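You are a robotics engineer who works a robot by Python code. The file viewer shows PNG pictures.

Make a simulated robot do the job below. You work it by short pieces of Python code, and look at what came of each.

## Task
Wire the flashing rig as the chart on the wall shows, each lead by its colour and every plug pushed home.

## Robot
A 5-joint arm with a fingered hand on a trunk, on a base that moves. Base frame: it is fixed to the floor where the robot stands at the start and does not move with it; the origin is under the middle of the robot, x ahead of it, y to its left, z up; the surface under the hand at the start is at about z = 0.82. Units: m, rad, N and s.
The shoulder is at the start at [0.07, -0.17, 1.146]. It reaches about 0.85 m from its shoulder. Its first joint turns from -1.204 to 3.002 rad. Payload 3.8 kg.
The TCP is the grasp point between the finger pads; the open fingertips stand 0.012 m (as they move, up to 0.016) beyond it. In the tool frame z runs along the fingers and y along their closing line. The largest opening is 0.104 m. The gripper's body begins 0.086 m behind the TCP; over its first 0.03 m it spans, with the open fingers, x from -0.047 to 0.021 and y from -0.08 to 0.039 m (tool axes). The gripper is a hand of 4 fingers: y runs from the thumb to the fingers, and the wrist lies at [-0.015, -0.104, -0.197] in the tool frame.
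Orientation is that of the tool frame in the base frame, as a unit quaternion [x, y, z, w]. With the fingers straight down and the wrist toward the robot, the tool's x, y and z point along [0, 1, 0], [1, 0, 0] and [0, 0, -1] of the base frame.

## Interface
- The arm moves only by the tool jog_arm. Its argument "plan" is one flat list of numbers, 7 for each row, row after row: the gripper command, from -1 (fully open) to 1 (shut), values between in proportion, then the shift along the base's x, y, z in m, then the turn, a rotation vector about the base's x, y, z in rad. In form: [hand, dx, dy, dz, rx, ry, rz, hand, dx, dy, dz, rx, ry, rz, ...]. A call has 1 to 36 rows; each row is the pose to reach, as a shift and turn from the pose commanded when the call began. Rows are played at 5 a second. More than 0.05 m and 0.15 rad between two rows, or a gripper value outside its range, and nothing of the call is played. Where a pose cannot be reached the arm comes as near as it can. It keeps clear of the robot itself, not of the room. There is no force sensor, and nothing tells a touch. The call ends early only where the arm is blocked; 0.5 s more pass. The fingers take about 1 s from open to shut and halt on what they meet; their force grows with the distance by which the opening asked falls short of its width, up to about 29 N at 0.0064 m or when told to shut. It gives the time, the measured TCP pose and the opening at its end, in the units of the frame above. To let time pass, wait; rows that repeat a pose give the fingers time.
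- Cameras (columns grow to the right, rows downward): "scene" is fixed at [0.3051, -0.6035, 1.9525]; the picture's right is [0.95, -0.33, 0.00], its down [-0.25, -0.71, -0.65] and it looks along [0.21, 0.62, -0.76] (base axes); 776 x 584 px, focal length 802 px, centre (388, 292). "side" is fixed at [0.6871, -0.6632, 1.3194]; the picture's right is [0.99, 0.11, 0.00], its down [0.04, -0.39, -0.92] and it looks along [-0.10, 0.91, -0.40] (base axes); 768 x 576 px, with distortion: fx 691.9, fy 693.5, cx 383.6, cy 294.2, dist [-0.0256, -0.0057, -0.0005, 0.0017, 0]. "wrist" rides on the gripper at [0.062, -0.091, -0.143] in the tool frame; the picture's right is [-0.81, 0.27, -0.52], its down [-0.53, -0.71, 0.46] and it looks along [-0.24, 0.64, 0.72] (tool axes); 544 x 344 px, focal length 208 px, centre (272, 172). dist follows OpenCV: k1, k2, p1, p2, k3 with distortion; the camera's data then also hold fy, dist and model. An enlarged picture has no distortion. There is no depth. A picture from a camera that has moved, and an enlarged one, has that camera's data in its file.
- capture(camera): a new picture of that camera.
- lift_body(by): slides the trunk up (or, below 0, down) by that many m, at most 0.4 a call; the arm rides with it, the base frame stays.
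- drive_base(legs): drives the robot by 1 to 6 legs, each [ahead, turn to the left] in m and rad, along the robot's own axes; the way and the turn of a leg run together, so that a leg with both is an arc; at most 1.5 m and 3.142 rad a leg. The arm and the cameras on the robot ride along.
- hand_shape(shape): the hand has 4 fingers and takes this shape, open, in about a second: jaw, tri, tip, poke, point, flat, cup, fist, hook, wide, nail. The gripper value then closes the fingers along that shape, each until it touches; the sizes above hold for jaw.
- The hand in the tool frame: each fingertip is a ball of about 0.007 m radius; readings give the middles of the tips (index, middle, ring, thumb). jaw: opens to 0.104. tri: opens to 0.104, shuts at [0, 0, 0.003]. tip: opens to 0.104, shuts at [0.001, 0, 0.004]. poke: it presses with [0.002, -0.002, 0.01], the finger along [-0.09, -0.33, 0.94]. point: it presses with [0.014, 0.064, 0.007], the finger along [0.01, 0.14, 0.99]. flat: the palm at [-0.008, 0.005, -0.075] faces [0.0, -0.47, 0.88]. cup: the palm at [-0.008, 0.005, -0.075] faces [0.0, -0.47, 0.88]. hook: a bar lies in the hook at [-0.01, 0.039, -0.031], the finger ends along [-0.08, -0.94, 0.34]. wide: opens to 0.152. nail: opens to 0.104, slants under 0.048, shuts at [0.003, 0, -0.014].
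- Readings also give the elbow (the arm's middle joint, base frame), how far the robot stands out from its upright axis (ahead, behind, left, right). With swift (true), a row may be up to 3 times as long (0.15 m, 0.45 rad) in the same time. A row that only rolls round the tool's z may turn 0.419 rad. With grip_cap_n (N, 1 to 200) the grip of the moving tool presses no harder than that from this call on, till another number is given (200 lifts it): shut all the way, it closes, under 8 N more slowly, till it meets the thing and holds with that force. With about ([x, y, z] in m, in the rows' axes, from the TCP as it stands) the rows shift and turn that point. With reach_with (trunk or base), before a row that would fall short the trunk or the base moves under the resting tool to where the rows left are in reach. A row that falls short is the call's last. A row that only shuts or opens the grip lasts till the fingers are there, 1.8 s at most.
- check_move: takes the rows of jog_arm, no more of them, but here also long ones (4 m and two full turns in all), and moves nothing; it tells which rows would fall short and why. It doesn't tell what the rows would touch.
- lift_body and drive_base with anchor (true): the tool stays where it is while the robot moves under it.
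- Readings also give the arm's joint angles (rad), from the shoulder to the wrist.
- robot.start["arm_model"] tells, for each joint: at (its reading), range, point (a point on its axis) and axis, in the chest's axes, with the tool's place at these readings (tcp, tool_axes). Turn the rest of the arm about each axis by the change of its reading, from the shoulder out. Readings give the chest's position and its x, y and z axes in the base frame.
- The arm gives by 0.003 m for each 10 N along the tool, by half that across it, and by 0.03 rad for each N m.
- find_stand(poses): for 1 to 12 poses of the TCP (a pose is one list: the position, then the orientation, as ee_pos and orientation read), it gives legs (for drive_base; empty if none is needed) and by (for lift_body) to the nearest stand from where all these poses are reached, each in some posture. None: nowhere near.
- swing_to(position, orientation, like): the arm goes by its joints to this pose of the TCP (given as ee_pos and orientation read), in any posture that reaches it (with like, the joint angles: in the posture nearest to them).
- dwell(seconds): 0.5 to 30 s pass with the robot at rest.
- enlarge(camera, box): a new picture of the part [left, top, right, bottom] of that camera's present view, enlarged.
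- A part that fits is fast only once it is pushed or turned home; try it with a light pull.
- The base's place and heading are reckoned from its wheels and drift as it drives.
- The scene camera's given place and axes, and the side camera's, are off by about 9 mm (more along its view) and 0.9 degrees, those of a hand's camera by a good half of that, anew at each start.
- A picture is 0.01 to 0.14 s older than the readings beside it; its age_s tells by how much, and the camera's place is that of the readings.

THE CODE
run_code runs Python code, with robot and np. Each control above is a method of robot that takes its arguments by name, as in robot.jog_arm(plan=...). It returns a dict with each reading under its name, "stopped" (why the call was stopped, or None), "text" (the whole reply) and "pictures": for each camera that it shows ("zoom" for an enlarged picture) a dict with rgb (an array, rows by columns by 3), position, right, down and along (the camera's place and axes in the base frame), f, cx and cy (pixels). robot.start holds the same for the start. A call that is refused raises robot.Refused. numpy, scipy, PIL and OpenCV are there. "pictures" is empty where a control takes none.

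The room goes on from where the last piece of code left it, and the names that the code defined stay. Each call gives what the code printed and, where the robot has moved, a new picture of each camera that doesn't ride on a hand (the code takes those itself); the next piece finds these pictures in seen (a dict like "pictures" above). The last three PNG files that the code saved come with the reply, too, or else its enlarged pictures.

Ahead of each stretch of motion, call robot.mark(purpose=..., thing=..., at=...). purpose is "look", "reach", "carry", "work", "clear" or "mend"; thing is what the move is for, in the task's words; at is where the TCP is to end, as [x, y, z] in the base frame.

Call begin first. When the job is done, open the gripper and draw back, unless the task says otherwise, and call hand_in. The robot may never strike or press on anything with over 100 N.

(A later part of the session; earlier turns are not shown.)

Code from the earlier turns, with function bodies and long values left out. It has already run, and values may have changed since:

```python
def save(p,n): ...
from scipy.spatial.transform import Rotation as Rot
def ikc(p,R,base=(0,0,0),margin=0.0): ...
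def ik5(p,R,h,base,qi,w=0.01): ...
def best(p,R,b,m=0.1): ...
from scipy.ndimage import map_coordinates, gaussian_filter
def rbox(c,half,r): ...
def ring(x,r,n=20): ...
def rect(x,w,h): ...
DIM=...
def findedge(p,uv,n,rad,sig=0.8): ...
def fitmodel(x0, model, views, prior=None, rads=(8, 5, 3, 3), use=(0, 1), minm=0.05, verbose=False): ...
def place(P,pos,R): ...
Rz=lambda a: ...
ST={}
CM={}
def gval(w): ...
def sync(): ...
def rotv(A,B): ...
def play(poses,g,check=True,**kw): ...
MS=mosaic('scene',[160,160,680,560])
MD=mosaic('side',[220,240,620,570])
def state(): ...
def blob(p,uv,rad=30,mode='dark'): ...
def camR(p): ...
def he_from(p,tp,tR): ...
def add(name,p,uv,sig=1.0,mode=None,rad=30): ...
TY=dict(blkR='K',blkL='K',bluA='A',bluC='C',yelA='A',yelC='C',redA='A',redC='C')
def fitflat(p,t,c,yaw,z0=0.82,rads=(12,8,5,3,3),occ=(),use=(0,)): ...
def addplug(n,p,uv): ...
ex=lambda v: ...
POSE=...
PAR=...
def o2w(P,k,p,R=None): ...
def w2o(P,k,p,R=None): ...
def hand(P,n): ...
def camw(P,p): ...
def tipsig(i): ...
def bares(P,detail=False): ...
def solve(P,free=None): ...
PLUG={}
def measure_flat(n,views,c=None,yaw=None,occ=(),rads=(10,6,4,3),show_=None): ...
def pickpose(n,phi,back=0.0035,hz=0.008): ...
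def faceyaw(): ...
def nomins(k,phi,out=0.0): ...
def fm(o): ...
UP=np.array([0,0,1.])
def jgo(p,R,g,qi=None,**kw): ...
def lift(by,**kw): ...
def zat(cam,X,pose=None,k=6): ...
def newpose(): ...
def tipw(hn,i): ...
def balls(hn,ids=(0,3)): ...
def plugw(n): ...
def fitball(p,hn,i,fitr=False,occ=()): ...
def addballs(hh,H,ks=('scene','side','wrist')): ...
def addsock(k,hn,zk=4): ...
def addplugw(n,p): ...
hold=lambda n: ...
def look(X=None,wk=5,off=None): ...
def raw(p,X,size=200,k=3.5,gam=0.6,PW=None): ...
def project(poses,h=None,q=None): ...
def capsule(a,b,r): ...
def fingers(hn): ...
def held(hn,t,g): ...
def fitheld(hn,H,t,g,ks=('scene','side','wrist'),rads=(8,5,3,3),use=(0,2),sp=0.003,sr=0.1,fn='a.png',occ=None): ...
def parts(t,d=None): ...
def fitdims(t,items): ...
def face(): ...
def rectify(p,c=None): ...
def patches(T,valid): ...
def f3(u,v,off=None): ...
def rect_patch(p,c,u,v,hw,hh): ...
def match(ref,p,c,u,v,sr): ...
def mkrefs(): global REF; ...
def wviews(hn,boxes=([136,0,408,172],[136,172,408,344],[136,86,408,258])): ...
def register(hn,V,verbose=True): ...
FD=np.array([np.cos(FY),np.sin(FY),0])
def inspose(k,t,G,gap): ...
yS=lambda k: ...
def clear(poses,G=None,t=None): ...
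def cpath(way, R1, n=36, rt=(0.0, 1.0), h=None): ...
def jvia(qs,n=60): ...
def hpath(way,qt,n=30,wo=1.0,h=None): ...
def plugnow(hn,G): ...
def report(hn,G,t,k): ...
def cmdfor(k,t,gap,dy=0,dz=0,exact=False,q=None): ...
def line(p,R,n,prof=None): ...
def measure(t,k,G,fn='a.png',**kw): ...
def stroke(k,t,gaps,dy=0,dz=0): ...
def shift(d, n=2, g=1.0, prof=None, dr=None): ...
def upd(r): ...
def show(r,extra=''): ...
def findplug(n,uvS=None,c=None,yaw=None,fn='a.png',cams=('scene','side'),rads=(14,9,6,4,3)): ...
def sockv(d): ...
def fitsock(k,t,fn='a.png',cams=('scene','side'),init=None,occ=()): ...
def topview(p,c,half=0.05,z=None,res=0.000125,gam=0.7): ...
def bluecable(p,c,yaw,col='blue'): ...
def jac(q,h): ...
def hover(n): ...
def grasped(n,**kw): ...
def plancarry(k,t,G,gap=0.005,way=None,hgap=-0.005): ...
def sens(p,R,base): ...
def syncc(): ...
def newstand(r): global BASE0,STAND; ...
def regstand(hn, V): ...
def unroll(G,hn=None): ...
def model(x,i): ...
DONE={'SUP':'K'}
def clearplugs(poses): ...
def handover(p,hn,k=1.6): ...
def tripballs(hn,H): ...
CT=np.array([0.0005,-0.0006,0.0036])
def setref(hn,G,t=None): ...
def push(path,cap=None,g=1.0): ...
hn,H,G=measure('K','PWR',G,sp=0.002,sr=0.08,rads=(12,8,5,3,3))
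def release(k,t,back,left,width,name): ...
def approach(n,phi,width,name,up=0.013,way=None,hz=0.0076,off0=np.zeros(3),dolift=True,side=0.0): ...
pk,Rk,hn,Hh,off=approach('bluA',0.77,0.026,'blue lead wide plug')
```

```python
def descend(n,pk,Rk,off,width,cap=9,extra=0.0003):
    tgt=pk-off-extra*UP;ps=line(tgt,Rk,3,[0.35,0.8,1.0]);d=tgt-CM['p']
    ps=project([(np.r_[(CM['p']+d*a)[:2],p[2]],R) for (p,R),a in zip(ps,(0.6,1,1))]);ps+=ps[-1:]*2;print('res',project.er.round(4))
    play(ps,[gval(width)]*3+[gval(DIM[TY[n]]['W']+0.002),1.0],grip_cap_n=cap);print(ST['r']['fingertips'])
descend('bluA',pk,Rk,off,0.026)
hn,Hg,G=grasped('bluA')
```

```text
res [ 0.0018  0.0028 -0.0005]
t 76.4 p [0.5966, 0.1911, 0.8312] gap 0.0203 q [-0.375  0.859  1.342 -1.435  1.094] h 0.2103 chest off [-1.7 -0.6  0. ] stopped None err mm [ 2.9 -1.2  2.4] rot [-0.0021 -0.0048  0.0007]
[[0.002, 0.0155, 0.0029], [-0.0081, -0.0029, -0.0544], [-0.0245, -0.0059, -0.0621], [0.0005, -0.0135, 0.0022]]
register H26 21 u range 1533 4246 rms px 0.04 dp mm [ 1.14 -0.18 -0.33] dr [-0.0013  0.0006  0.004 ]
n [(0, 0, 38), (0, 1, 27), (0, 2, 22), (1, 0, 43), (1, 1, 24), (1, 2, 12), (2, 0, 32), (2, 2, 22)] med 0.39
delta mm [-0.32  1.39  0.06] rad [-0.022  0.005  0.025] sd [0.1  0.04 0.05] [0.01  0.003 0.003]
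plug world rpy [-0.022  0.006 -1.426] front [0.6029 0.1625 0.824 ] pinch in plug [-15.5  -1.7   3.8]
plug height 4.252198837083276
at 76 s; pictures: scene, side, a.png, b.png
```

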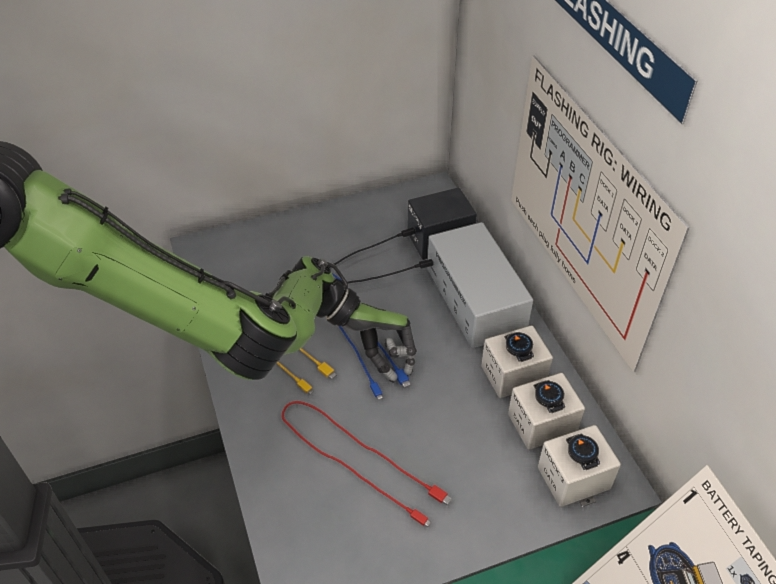

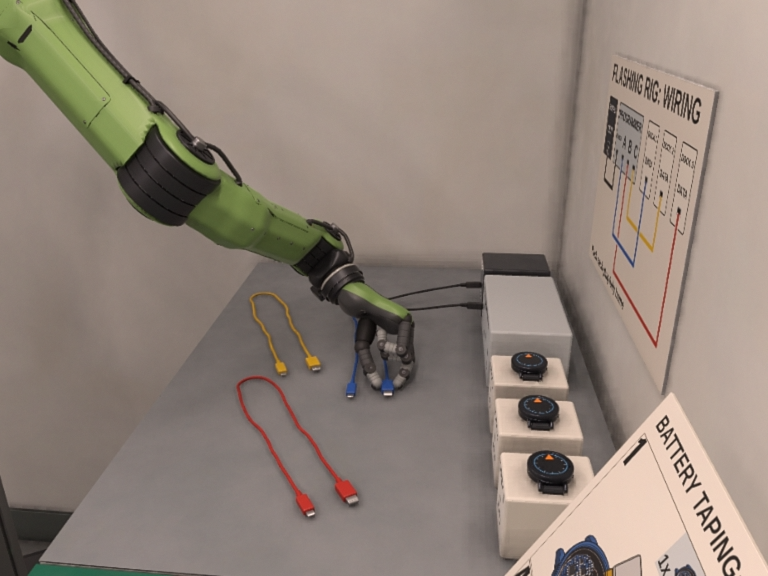

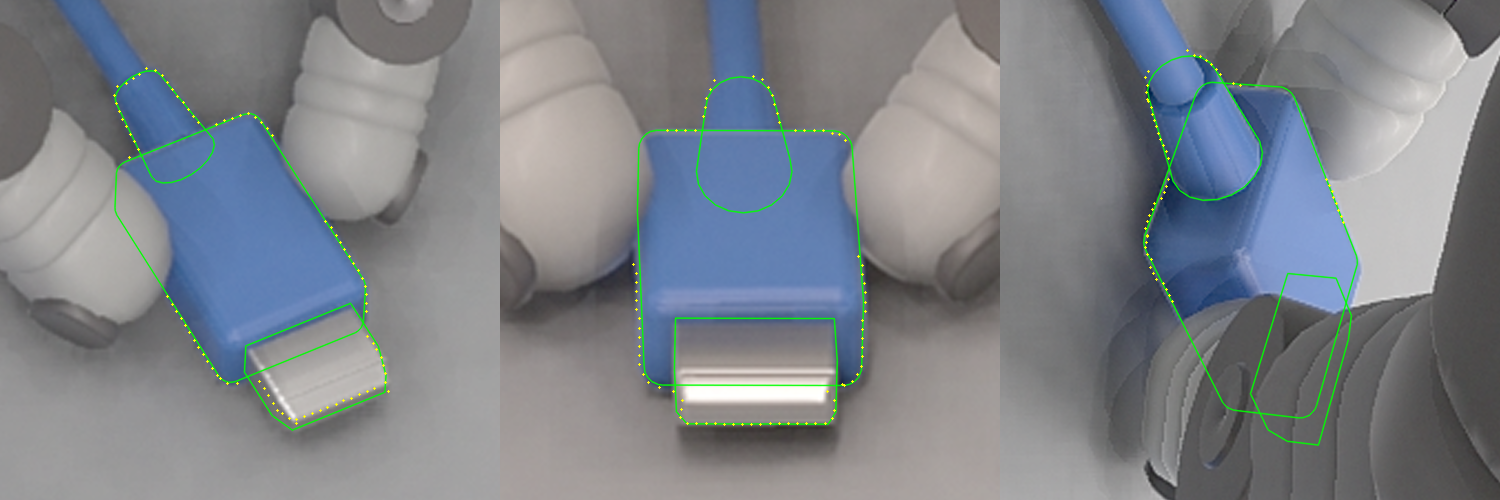

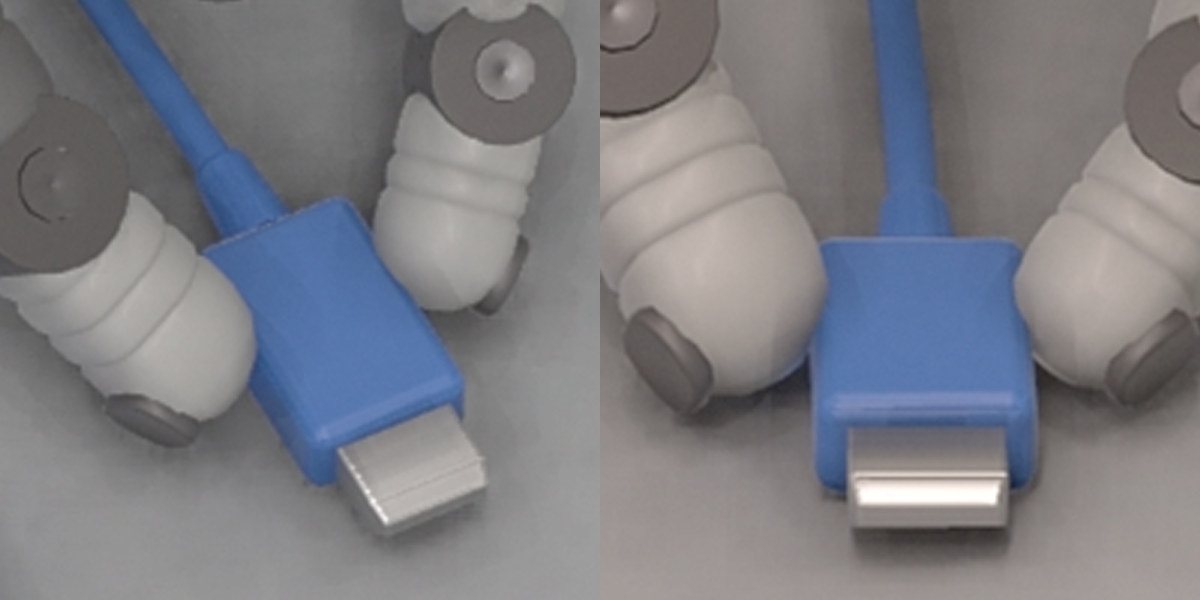

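```python
robot.mark(purpose='carry',thing='blue lead wide plug to programmer A',at=nomins('A',0.77,0.013)[0].tolist())
play(project([(CM['p']+np.array(d),CM['R']) for d in ([0,0,0.003],[0.0005,0.001,0.009],[0.002,0.003,0.016])]),1.0);print(ST['r']['fingertips'])
hn,H=look();H['V']=wviews(hn);register(hn,H['V']);G=fitheld(hn,H,'A',G,use=(0,1,2),sp=0.0015,sr=0.06)
hp,hR=hand(PAR,hn);save(np.hstack([raw(H[k],hp+hR@CT,200,3) for k in('scene','side')]),'b.png')
```

```text
t 77.5 p [0.5993, 0.1944, 0.8468] gap 0.0152 q [-0.387  0.883  1.382 -1.482  1.1  ] h 0.2103 chest off [-1.6 -0.4  0. ] stopped None err mm [ 3.6 -0.9  2. ] rot [-0.0059 -0.0065 -0.003 ]
[[-0.0002, 0.0146, 0.0039], [-0.0073, -0.0031, -0.0579], [-0.025, -0.0042, -0.0654], [0.0001, -0.0129, 0.003]]
register H27 19 u range 1533 4246 rms px 0.05 dp mm [ 1.4  -0.8  -0.38] dr [0.0007 0.0013 0.004 ]
n [(0, 0, 33), (0, 1, 26), (0, 2, 19), (1, 0, 35), (1, 1, 20), (1, 2, 10), (2, 0, 29), (2, 2, 24)] med 0.55
delta mm [ 0.91 -0.39  0.48] rad [ 0.031 -0.085 -0.047] sd [0.09 0.06 0.05] [0.014 0.004 0.004]
plug world rpy [ 0.034 -0.1   -1.474] front [0.6053 0.164  0.8415] pinch in plug [-16.1  -1.4   3.7]
at 78 s; pictures: scene, side, a.png, b.png
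```

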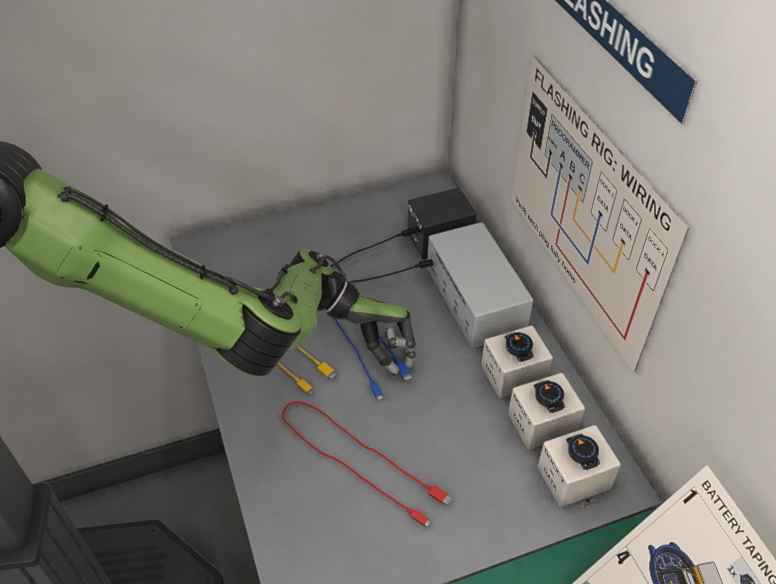

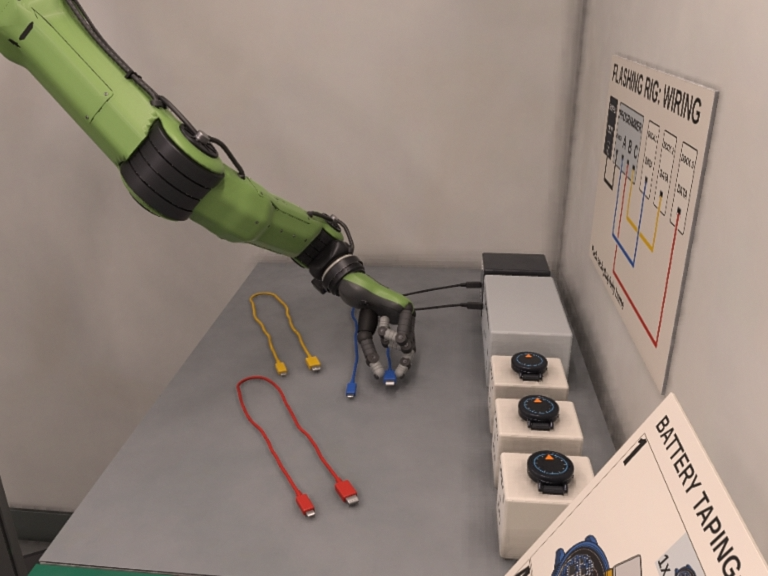

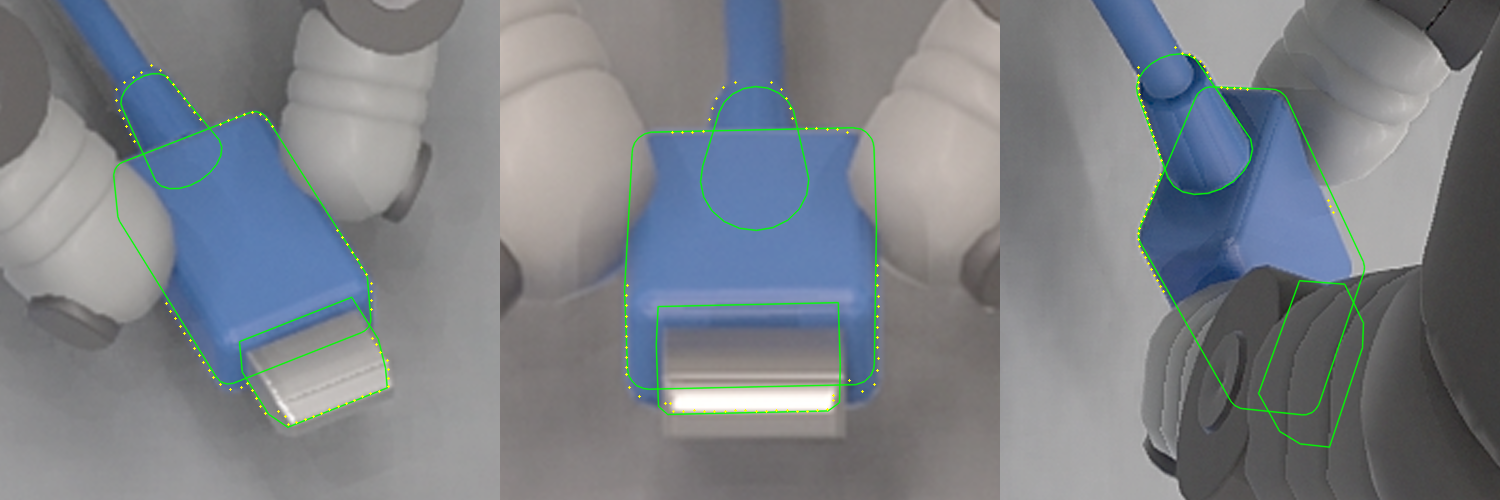

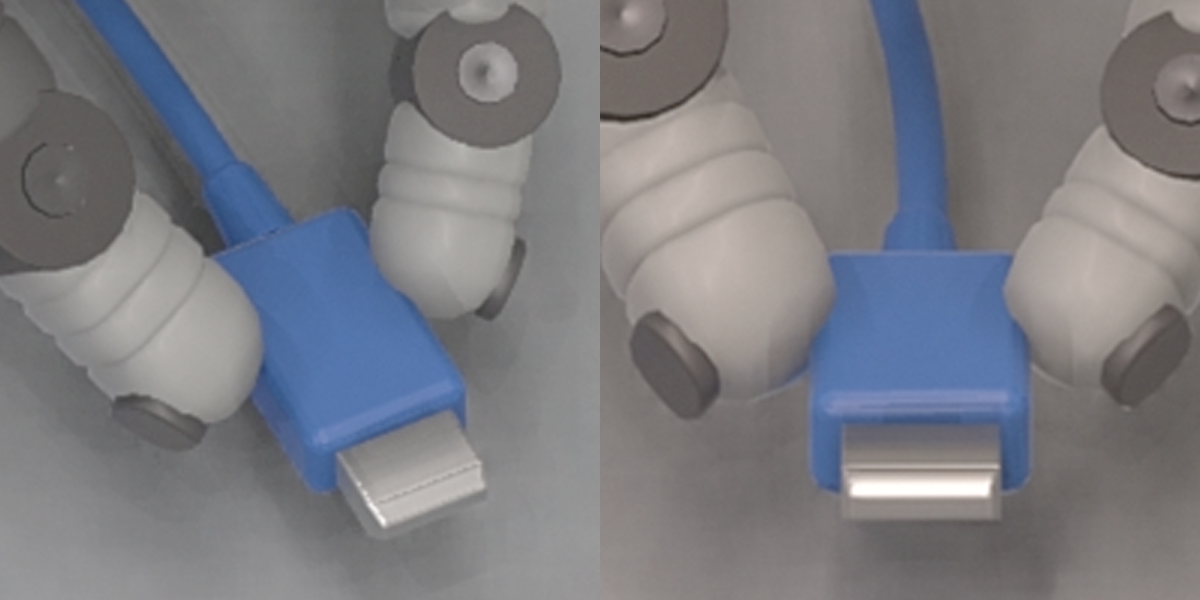

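```python
findedge_grey=findedge;COL={'c':None}
CV_={'blu':np.array([-1,0,1.]),'red':np.array([1,-.5,-.5]),'yel':np.array([.6,.4,-1.])}
def findedge(p,uv,n,rad,sig=0.8):
    if COL['c'] is None: return findedge_grey(p,uv,n,rad,sig)
    key='_c'+COL['c']
    if key not in p:
        a=gaussian_filter(p['rgb'].astype(np.float32),(sig,sig,0));p[key]=(a@CV_[COL['c']])/np.sqrt(255*(a.max(2)+12))
    im=p[key];ts=np.arange(-rad-1.5,rad+1.51,0.25);g=0
    for off in (-1,0,1):
        X=uv[:,None]+n[:,None]*ts[None,:,None]+off*np.c_[-n[:,1],n[:,0]][:,None];g=g+map_coordinates(im,[X[...,1],X[...,0]],order=1,mode='nearest')/3
    m=g[:,:-12]-g[:,12:];tt=ts[6:-6];i=(m*np.exp(-0.5*(tt/(rad*1.3))**2)).argmax(1);r=np.arange(len(i))
    for _ in range(4):
        i=np.clip(i,1,len(tt)-2);i=i+(m[r,i+1]>m[r,i])-(m[r,i-1]>m[r,i])*1
    i=np.clip(i,1,len(tt)-2);return uv+n*tt[i][:,None],m[r,i]
def parts(t,d=None):
    d=d or DIM[t]
    body=rbox([-d['L']/2,0,0],[d['L']/2,d['W']/2,d['H']/2],d['r'])
    if t=='K': nose=np.vstack([ring(0,d['nw']/2),ring(d['nl']-d['cl'],d['nw']/2),ring(d['nl'],d['nw']/2-d['cw'])])
    else: nose=np.vstack([rect(0,d['nw'],d['nh']),rect(d['nl']-d['cl'],d['nw'],d['nh']),rect(d['nl'],d['nw']-2*d['cw'],d['nh']-2*d['ch'])])
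    boot=np.vstack([ring(-d['L'],d.get('b0',.0037)),ring(-d['L']-d.get('bl',.0101),d.get('b1',.0028))])
    return [body,nose,boot]
# colour-edge sizes from the lying plugs
def fitdims2(t,items):
    d0=dict(DIM[t],b0=.0037,b1=.0028,bl=.0101);keys=['L','W','H','b0','b1','bl'];V=[];own=[]
    for j,(n,vs,c0) in enumerate(items):
        for v in vs: V.append(v);own.append(j)
    C=[camw(PAR,v) for v in V]
    def model(x,i):
        COL['c']=items[own[i]][0][:3];d=dict(d0,**{k:x[a] for a,k in enumerate(keys)});y=x[6+6*own[i]:12+6*own[i]];c,yaw=items[own[i]][2]
        return C[i],place([v+[d['L']/2,0,0] for v in parts(t,d)],c+y[:3],Rz(yaw)@ex(y[3:])),()
    x0=np.r_[[d0[k] for k in keys],np.zeros(6*len(items))]
    x=fitmodel(x0,model,V,prior=lambda x:(x-x0)/np.r_[[.001]*6,[.001,.001,.0005,.02,.02,.05]*len(items)],rads=(6,4,3,3),use=(0,2),minm=0.03,verbose=True)
    print(t,x[:6]*1000,x[6:].reshape(-1,6));return dict(zip(keys,x[:6]))
dA=fitdims2('A',[('redA',[MS,MD],PLUG['redA']),('yelA',[MS,MD],PLUG['yelA']),('bluA',[Hh['scene'],Hh['side'],Hh['wrist']],PLUG['bluA'])])
dC=fitdims2('C',[('redC',[MS,MD],PLUG['redC']),('yelC',[MS,MD],PLUG['yelC']),('bluC',[MS,MD],PLUG['bluC'])])
DIM['A'].update(dA);DIM['C'].update(dC)
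COL['c']='blu';G=fitheld(hn,H,'A',G,use=(0,2),sp=0.0015,sr=0.08,rads=(12,8,5,3,3))
```

```text
n [(0, 0, 82), (0, 2, 28), (1, 0, 100), (1, 2, 25), (2, 0, 69), (2, 2, 20), (3, 0, 65), (3, 2, 11), (4, 0, 56), (4, 2, 21), (5, 0, 72), (5, 2, 13), (6, 0, 71), (6, 2, 19)] med 0.26
A [25.5188 16.7648  8.5089  3.6307  2.7222 10.4398] [[ 0.0003 -0.0007  0.0003  0.0042 -0.0023 -0.0292]
 [ 0.0002 -0.0006  0.0001  0.0018  0.0026 -0.0194]
 [-0.     -0.0001  0.     -0.0064 -0.0044 -0.0003]]
n [(0, 0, 78), (0, 2, 30), (1, 0, 93), (1, 2, 26), (2, 0, 63), (2, 2, 21), (3, 0, 58), (3, 2, 13), (4, 0, 64), (4, 2, 21), (5, 0, 62), (5, 2, 14)] med 0.25
C [25.3823 12.684   7.6023  3.6586  2.6912 10.546 ] [[ 0.0002 -0.0006  0.0003 -0.0014  0.0004 -0.0259]
 [ 0.0001 -0.0005  0.0001 -0.0017  0.0036 -0.0181]
 [ 0.0002 -0.0005  0.0002 -0.0033 -0.0053  0.0065]]
n [(0, 0, 35), (0, 2, 20), (1, 0, 36), (1, 2, 12), (2, 0, 30), (2, 2, 24)] med 0.25
delta mm [ 0.16  0.02 -0.65] rad [-0.032  0.052  0.017] sd [0.08 0.04 0.06] [0.009 0.004 0.003]
plug world rpy [ 0.001 -0.049 -1.456] front [0.6056 0.1637 0.8402] pinch in plug [-16.5  -1.5   4.1]
at 78 s; pictures: a.png
```

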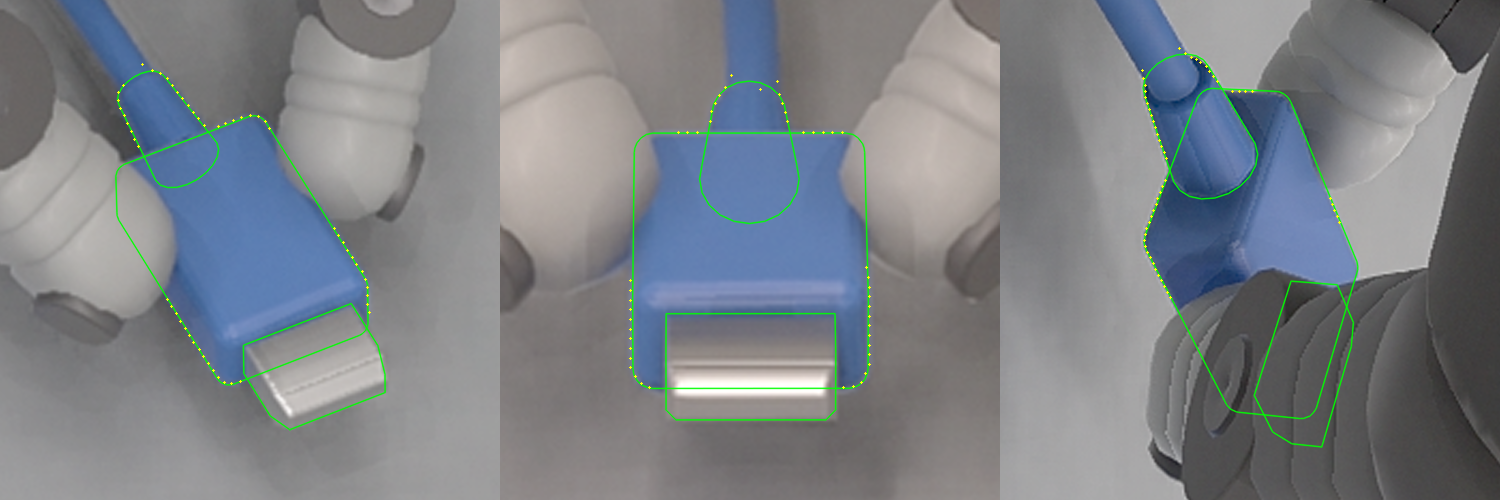

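```python
OFFI=np.array([0.0003,0.0008,0.001])
def carry(k,t,G,name,gap=0.003,hgap=-0.003,way=None,go=True,tol=0.05):
    p,R=inspose(k,t,G,gap);p=p-OFFI;pm,Rm=inspose(k,t,G,hgap);om=best(pm-OFFI,Rm,ST['base'],0.03);dh=om['h']-ST['h'];print(fm(om),'dh',dh,sens(pm,Rm,ST['base']))
    q1,e,er=ik5(pm-OFFI,Rm,ST['h'],ST['base'],om['q']);print('residual without trunk move',er)
    if np.linalg.norm(er)<tol: dh=0
    robot.mark(purpose='carry',thing=name,at=p.tolist())
    if dh>0 and go: lift(dh)
    top=p+max(-dh,0)*UP;qt,e,er=ik5(top,R,ST['h'],ST['base'],om['q'])
    if way is None:
        a=CM['p'];m=(a+top)/2;m[0]=min(m[0]-0.004,0.675);m[2]=max(top[2]+0.004,(a[2]+top[2])/2);way=[m]
    poses=hpath(way,qt);cl=clear(poses,G,t);cp=clearplugs(poses);print(len(poses),'er',er,'step',hpath.step,cl,cp)
    print('max tilt',np.abs(np.array([Rot.from_matrix(R_@G[1]).as_euler('xyz')[:2] for p_,R_ in poses])).max(0))
    assert cl[0][0]>0.001 and cl[1][0]>0.001 and cp[0]>0.001
    if not go: return poses
    play(poses,1.0)
    if dh<0: lift(dh)
    print(ST['r']['fingertips'])
carry('A','A',G,'blue lead wide plug to programmer A')
hn,H,G=measure('A','A',G,sp=0.0015,sr=0.08,rads=(12,8,5,3,3))
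```

```text
([-0.43, 1.04, 0.95, 0.18, 0.31], 0.22) dh 0.010078628014892371 (np.float64(0.22), array([-1.57, -0.87]), array([ 0.27 , -0.415, -0.154]), 'rad/10mm 0.030')
residual without trunk move [-0.0121  0.0156  0.0053]
15 er [-0.0241  0.0295  0.0091] step 0.11300816139040329 ((np.float64(0.0036), 14, 21, 1), (np.float64(0.017), 0, 1)) (0.0257, 14, 2, 'PWR')
max tilt [0.1859 0.0697]
t 81.4 p [0.7013, 0.3303, 0.8724] gap 0.0125 q [-0.504  1.108  1.023  0.143  0.396] h 0.2103 chest off [-1.6 -0.6  0. ] stopped None err mm [2.  0.2 1.7] rot [ 0.0049 -0.0042  0.002 ]
[[-0.0002, 0.0146, 0.0039], [-0.0073, -0.0022, -0.059], [-0.025, -0.0042, -0.0654], [0.0001, -0.0129, 0.003]]
register H28 7 u range 262 1757 rms px 0.05 dp mm [0.61 1.14 0.43] dr [-0.0013 -0.0007 -0.0021]
n [(0, 0, 19), (1, 0, 28), (2, 0, 33), (2, 2, 24)] med 0.24
delta mm [ 0.47  0.04 -0.56] rad [0.01  0.009 0.026] sd [0.14 0.17 0.11] [0.009 0.006 0.009]
plug world rpy [-0.009  0.035  0.06 ] front [0.7259 0.3194 0.8645] pinch in plug [-17.   -1.4   4.6]
>> tip along -0.38 left 1.11 up -0.38 | front along -9.37 left 0.80 up -0.07 | rpy [-0.009  0.035  0.035]
hand-cmd mm [2.6 1.3 2.1] [ 0.0036 -0.0049 -0.0001]
at 82 s; pictures: scene, side, a.png
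```

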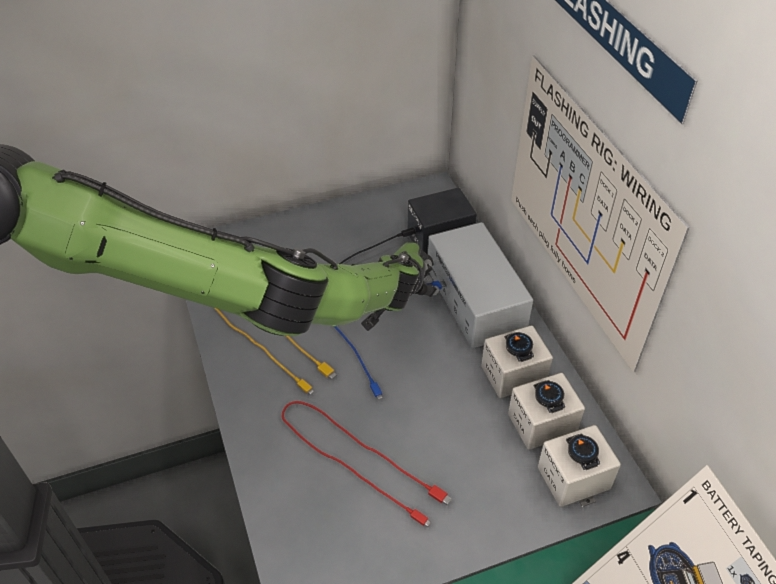

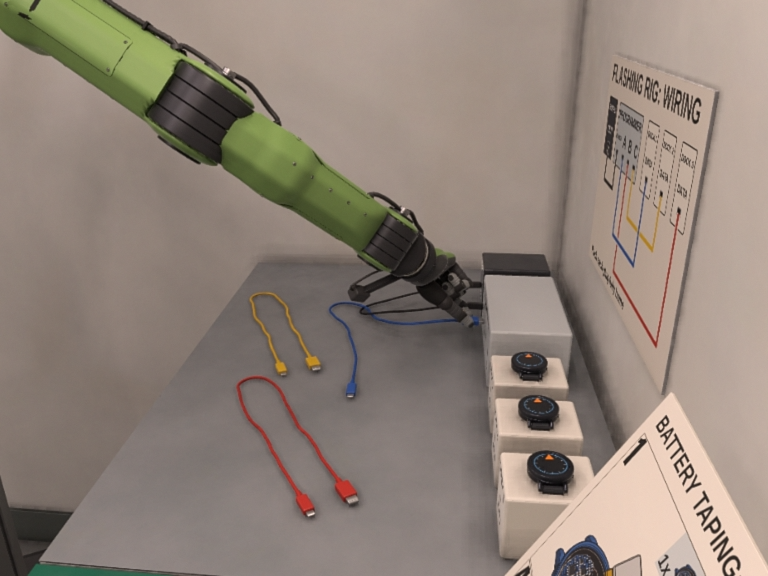

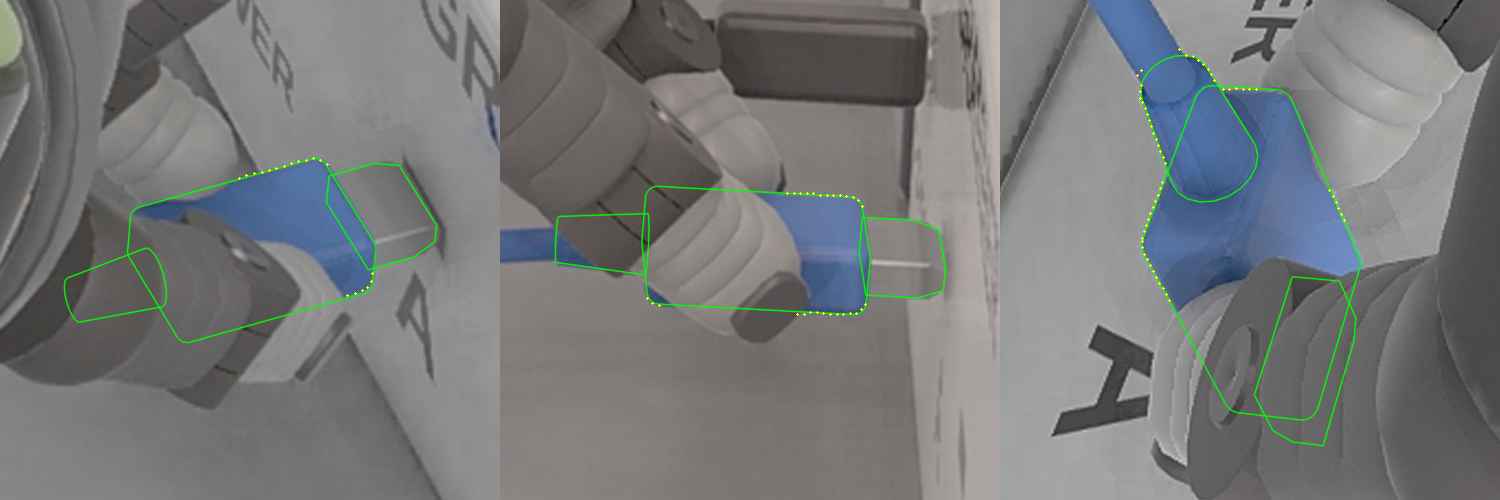

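```python
def enter(k,t,depth,name,dy=0.0002,dz=-0.0002,g0=0.0006):
    robot.mark(purpose='work',thing=name,at=cmdfor(k,t,-DIM[t]['nl'],exact=True)[0].tolist())
    pa,Ra=cmdfor(k,t,g0,dy,dz);print('align',((pa-CM['p'])*1e3).round(1),rotv(Ra,CM['R']).round(3),cmdfor.er.round(3))
    n=int(np.clip(np.ceil(max(np.linalg.norm(pa-CM['p'])/0.002,np.linalg.norm(rotv(Ra,CM['R']))/0.04)),1,4))
    ps=line(pa,Ra,n)+stroke(k,t,list(np.linspace(g0,-depth,4)[1:]),dy,dz);play(ps,1.0);print(ST['r']['fingertips'])
enter('A','A',0.0045,'blue lead wide plug into programmer A')
hn,H,G=measure('A','A',G,sp=0.0015,sr=0.08,rads=(12,8,5,3,3))
```

```text
align [-0.3  0.1  0.1] [-0.017 -0.005 -0.03 ] [-0.027  0.03   0.005]
orientation residual at end [-0.016  0.019  0.004]
t 83.6 p [0.7033, 0.3304, 0.8725] gap 0.0128 q [-0.49   1.101  1.03   0.099  0.389] h 0.2102 chest off [-1.9 -1.2  0. ] stopped None err mm [-0.7 -0.   2.2] rot [ 0.0018 -0.0039 -0.    ]
[[-0.0002, 0.0146, 0.0039], [-0.0073, -0.0022, -0.059], [-0.025, -0.0042, -0.0654], [0.0001, -0.0129, 0.003]]
register H29 7 u range 262 1757 rms px 0.09 dp mm [1.22 1.26 0.77] dr [-0.0002 -0.0007  0.0009]
n [(0, 0, 18), (1, 0, 26), (2, 0, 31), (2, 2, 22)] med 0.27
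delta mm [-0.45  0.04  0.13] rad [-0.021  0.039 -0.003] sd [0.15 0.17 0.11] [0.009 0.006 0.009]
plug world rpy [-0.038  0.059  0.025] front [0.7282 0.3189 0.8649] pinch in plug [-16.8  -1.5   4.3]
>> tip along 1.93 left 0.25 up -0.22 | front along -7.05 left 0.25 up 0.32 | rpy [-0.038  0.059  0.   ]
hand-cmd mm [0.6 1.2 2.9] [ 0.0016 -0.0047  0.0009]
at 84 s; pictures: scene, side, a.png
```

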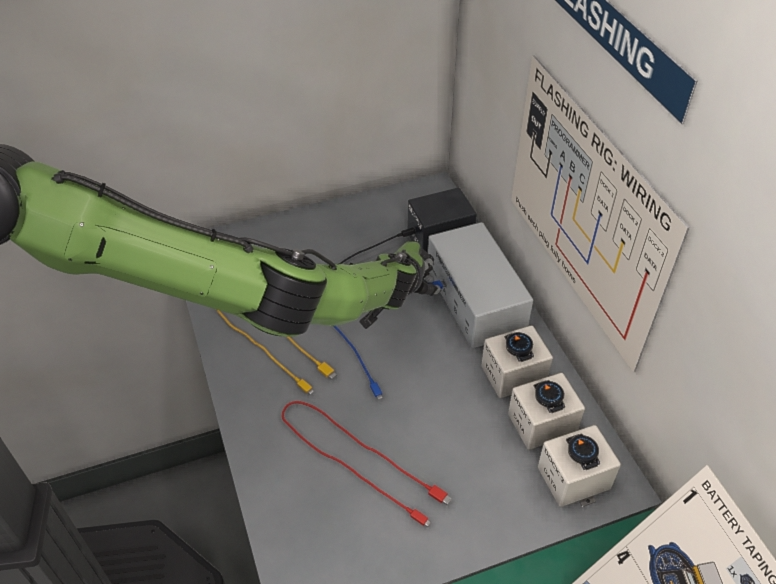

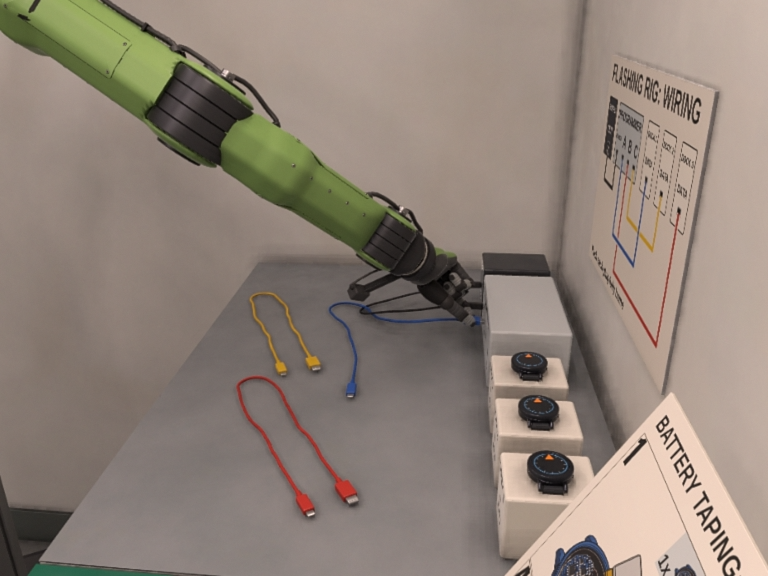

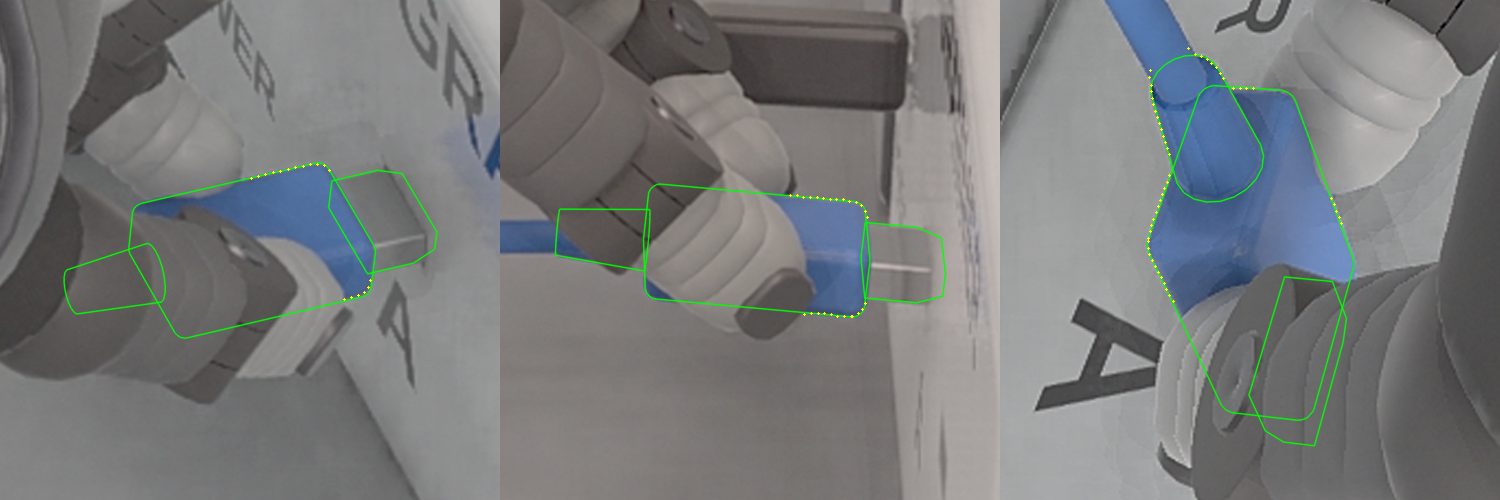

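```python
push([(0.7,0,-1.0),(2.5,-0.2,-1.5),(4.5,-0.6,-1.6),(6.5,-1.0,-1.6)],cap=12);print(ST['r']['fingertips'])
hn,H,G=measure('A','A',G,sp=0.002,sr=0.08,rads=(12,8,5,3,3))
```

```text
turn [ 0.012 -0.016 -0.005]
t 84.6 p [0.7081, 0.3312, 0.8702] gap 0.0151 q [-0.45   1.075  0.983  0.131  0.353] h 0.2097 chest off [-3.5 -1.1  0.2] stopped None err mm [-2.4  1.4  1.5] rot [ 0.0072 -0.0006  0.0048]
[[0.0017, 0.0134, 0.0023], [-0.0073, -0.0022, -0.059], [-0.025, -0.0042, -0.0654], [0.0011, -0.0129, 0.0021]]
register H30 7 u range 262 1757 rms px 0.05 dp mm [0.39 0.8  0.76] dr [-0.0007 -0.0005 -0.0004]
n [(0, 0, 18), (1, 0, 25), (2, 0, 30), (2, 2, 24)] med 0.26
delta mm [-1.97 -0.59  0.27] rad [-0.004 -0.074  0.01 ] sd [0.14 0.16 0.1 ] [0.011 0.007 0.009]
plug world rpy [-0.025 -0.027  0.037] front [0.7304 0.3188 0.8641] pinch in plug [-14.5  -0.9   4.2]
>> tip along 4.12 left 0.16 up -0.24 | front along -4.87 left 0.05 up -0.49 | rpy [-0.025 -0.027  0.012]
hand-cmd mm [-2.   2.2  2.2] [ 0.0065 -0.0012  0.0044]
at 85 s; pictures: scene, side, a.png
```

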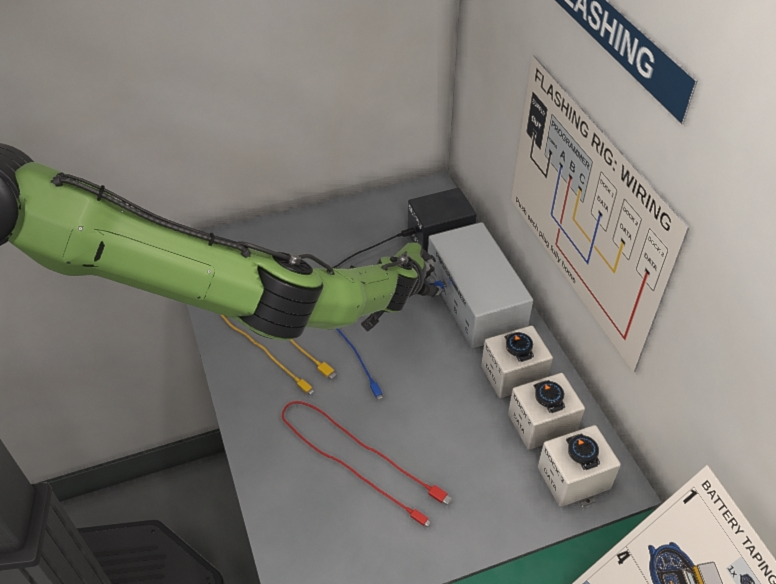

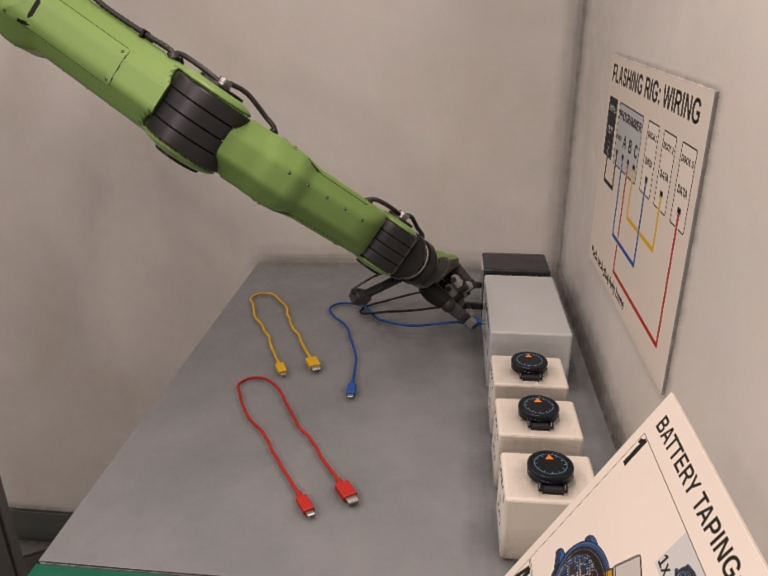

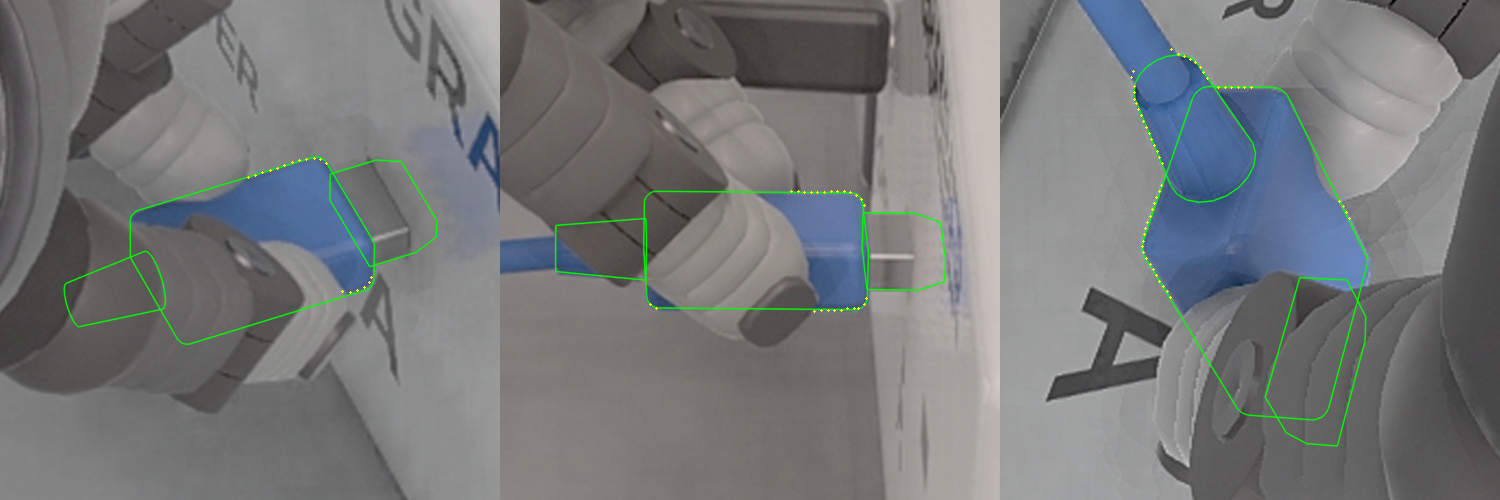

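```python
push([(1.0,-0.2,0),(3,-0.6,0.1),(5.5,-1.0,0.2),(8,-1.2,0.2),(9.5,-1.3,0.2)],cap=18);print(ST['r']['fingertips'])
hn,H,G=measure('A','A',G,sp=0.002,sr=0.08,rads=(12,8,5,3,3))
```

```text
turn [ 0.014 -0.02  -0.007]
t 85.8 p [0.7139, 0.3295, 0.873] gap 0.0147 q [-0.41   1.056  0.934  0.157  0.326] h 0.2093 chest off [-5.2  0.   0.3] stopped None err mm [-6.2  0.6  4.1] rot [ 0.0112  0.0045 -0.0005]
[[0.0017, 0.0134, 0.0023], [-0.0073, -0.0022, -0.059], [-0.025, -0.0042, -0.0654], [0.0017, -0.0136, 0.0029]]
register H31 8 u range 175 1757 rms px 0.1 dp mm [ 1.06  2.39 -0.95] dr [-0.0022 -0.0009  0.0006]
n [(0, 0, 17), (1, 0, 20), (2, 0, 34), (2, 2, 23)] med 0.25
delta mm [-1.69  0.43 -0.29] rad [ 0.007  0.05  -0.007] sd [0.15 0.15 0.11] [0.01  0.007 0.009]
plug world rpy [-0.003  0.007  0.018] front [0.7353 0.3187 0.8645] pinch in plug [-13.1  -1.3   4.5]
>> tip along 9.03 left -0.19 up -0.15 | front along 0.03 left -0.13 up -0.09 | rpy [-0.003  0.007 -0.007]
hand-cmd mm [-5.1  2.9  3.1] [0.009  0.0036 0.0001]
at 86 s; pictures: scene, side, a.png
```

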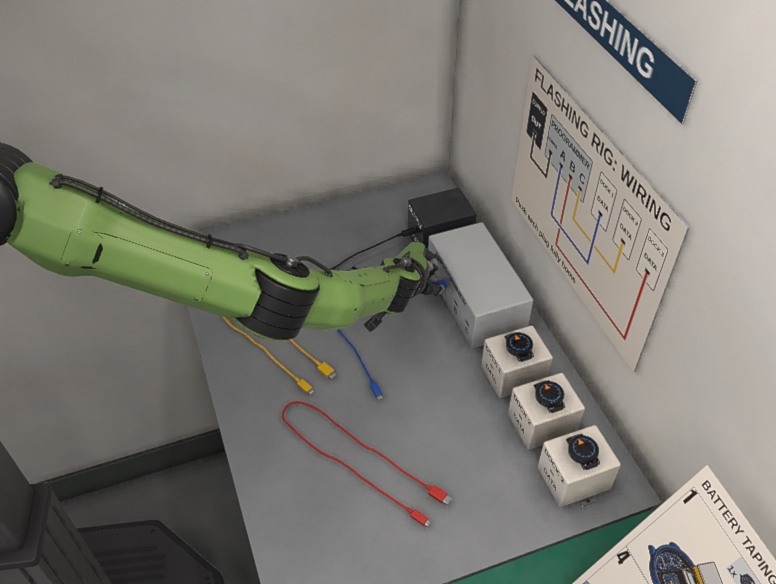

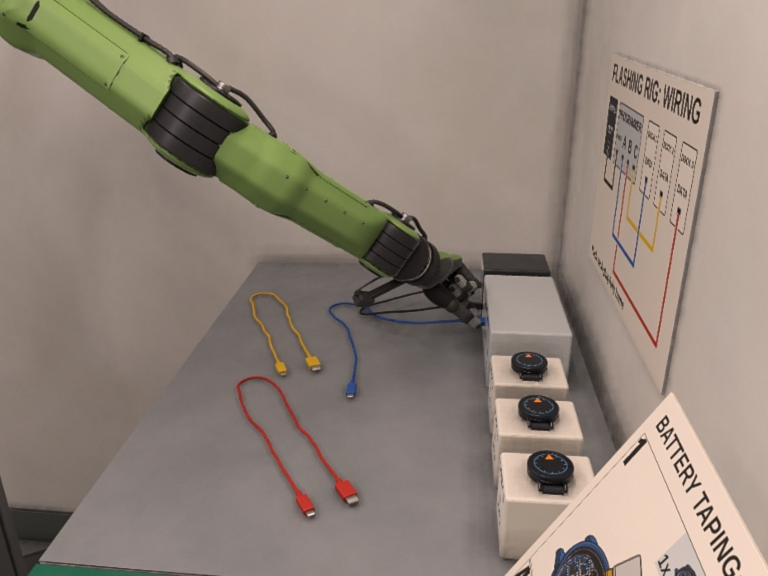

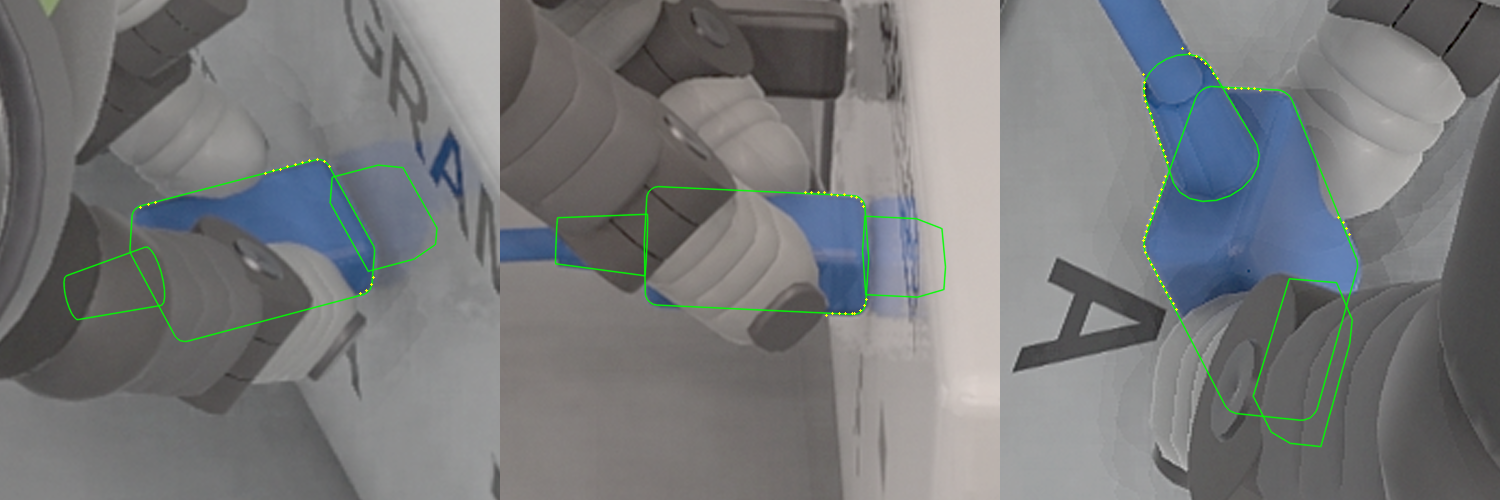

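```python
release('A','A',10.5,1.8,0.025,'blue lead plug in programmer A')
x,_,VA=fitsock('A','A',fn='c.png',cams=('side',))
V=findplug('bluC',uvS=((373.5,384),(379,396)),fn='b.png')
for phi in (0.62,0.66,0.7,0.74,0.78): print(phi,fm(best(*pickpose('bluC',phi),ST['base'],0.03)),sens(*nomins('D1',phi,0.002),ST['base']),fm(best(*nomins('D1',phi,-0.007),ST['base'],0.03)),clear([nomins('D1',phi,-0.003)])[0])
```

```text
turn [-0.018  0.023  0.006]
t 87.1 p [0.7107, 0.3294, 0.8701] gap 0.0138 q [-0.457  1.084  0.988  0.122  0.365] h 0.2076 chest off [-1.2  0.5 -0.2] stopped None err mm [ 1.2 -0.8  1.2] rot [ 0.0073 -0.0007 -0.0024]
t 89.0 p [0.7031, 0.3295, 0.8891] gap 0.0271 q [-0.59   1.194  1.107  0.054  0.518] h 0.2076 chest off [-1.3  0.1  0. ] stopped None err mm [-0.4 -0.4  2.2] rot [ 0.0041 -0.0011 -0.0075]
A front (along,left,up) mm [-0.16 -0.03 -0.43] rpy [-0.026 -0.036  0.012]
bluC (array([0.5517, 0.1634, 0.8235]), np.float64(-1.4885546288273859)) moved mm [ 0.2 -0.2  0.1] -0.0
0.62 ([-0.49, 0.79, 1.41, -1.34, 1.29], 0.253) (np.float64(0.217), array([-1.49,  0.38]), array([-0.115, -0.215, -0.213]), 'rad/10mm 0.046') ([-0.57, 1.06, 0.38, 0.83, 0.44], 0.204) (np.float64(0.0036), 0, 1, 2)
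0.66 ([-0.48, 0.8, 1.43, -1.4, 1.27], 0.243) (np.float64(0.226), array([-1.45,  0.42]), array([-0.13 , -0.187, -0.214]), 'rad/10mm 0.046') ([-0.52, 1.03, 0.35, 0.83, 0.38], 0.212) (np.float64(0.0036), 0, 1, 2)
0.7 ([-0.48, 0.81, 1.46, -1.45, 1.24], 0.232) (np.float64(0.232), array([-1.4 ,  0.46]), array([-0.149, -0.151, -0.213]), 'rad/10mm 0.047') ([-0.47, 1.01, 0.3, 0.84, 0.31], 0.219) (np.float64(0.0037), 0, 1, 2)
0.74 ([-0.47, 0.82, 1.48, -1.51, 1.21], 0.22) (np.float64(0.238), array([-1.34,  0.51]), array([-0.172, -0.107, -0.209]), 'rad/10mm 0.046') ([-0.41, 0.98, 0.25, 0.85, 0.24], 0.225) (np.float64(0.0037), 0, 1, 2)
0.78 ([-0.47, 0.84, 1.5, -1.57, 1.18], 0.208) (np.float64(0.241), array([-1.27,  0.56]), array([-0.197, -0.055, -0.201]), 'rad/10mm 0.044') ([-0.36, 0.96, 0.18, 0.88, 0.18], 0.229) (np.float64(0.0037), 0, 1, 2)
at 89 s; pictures: scene, side, c.png, b.png
```

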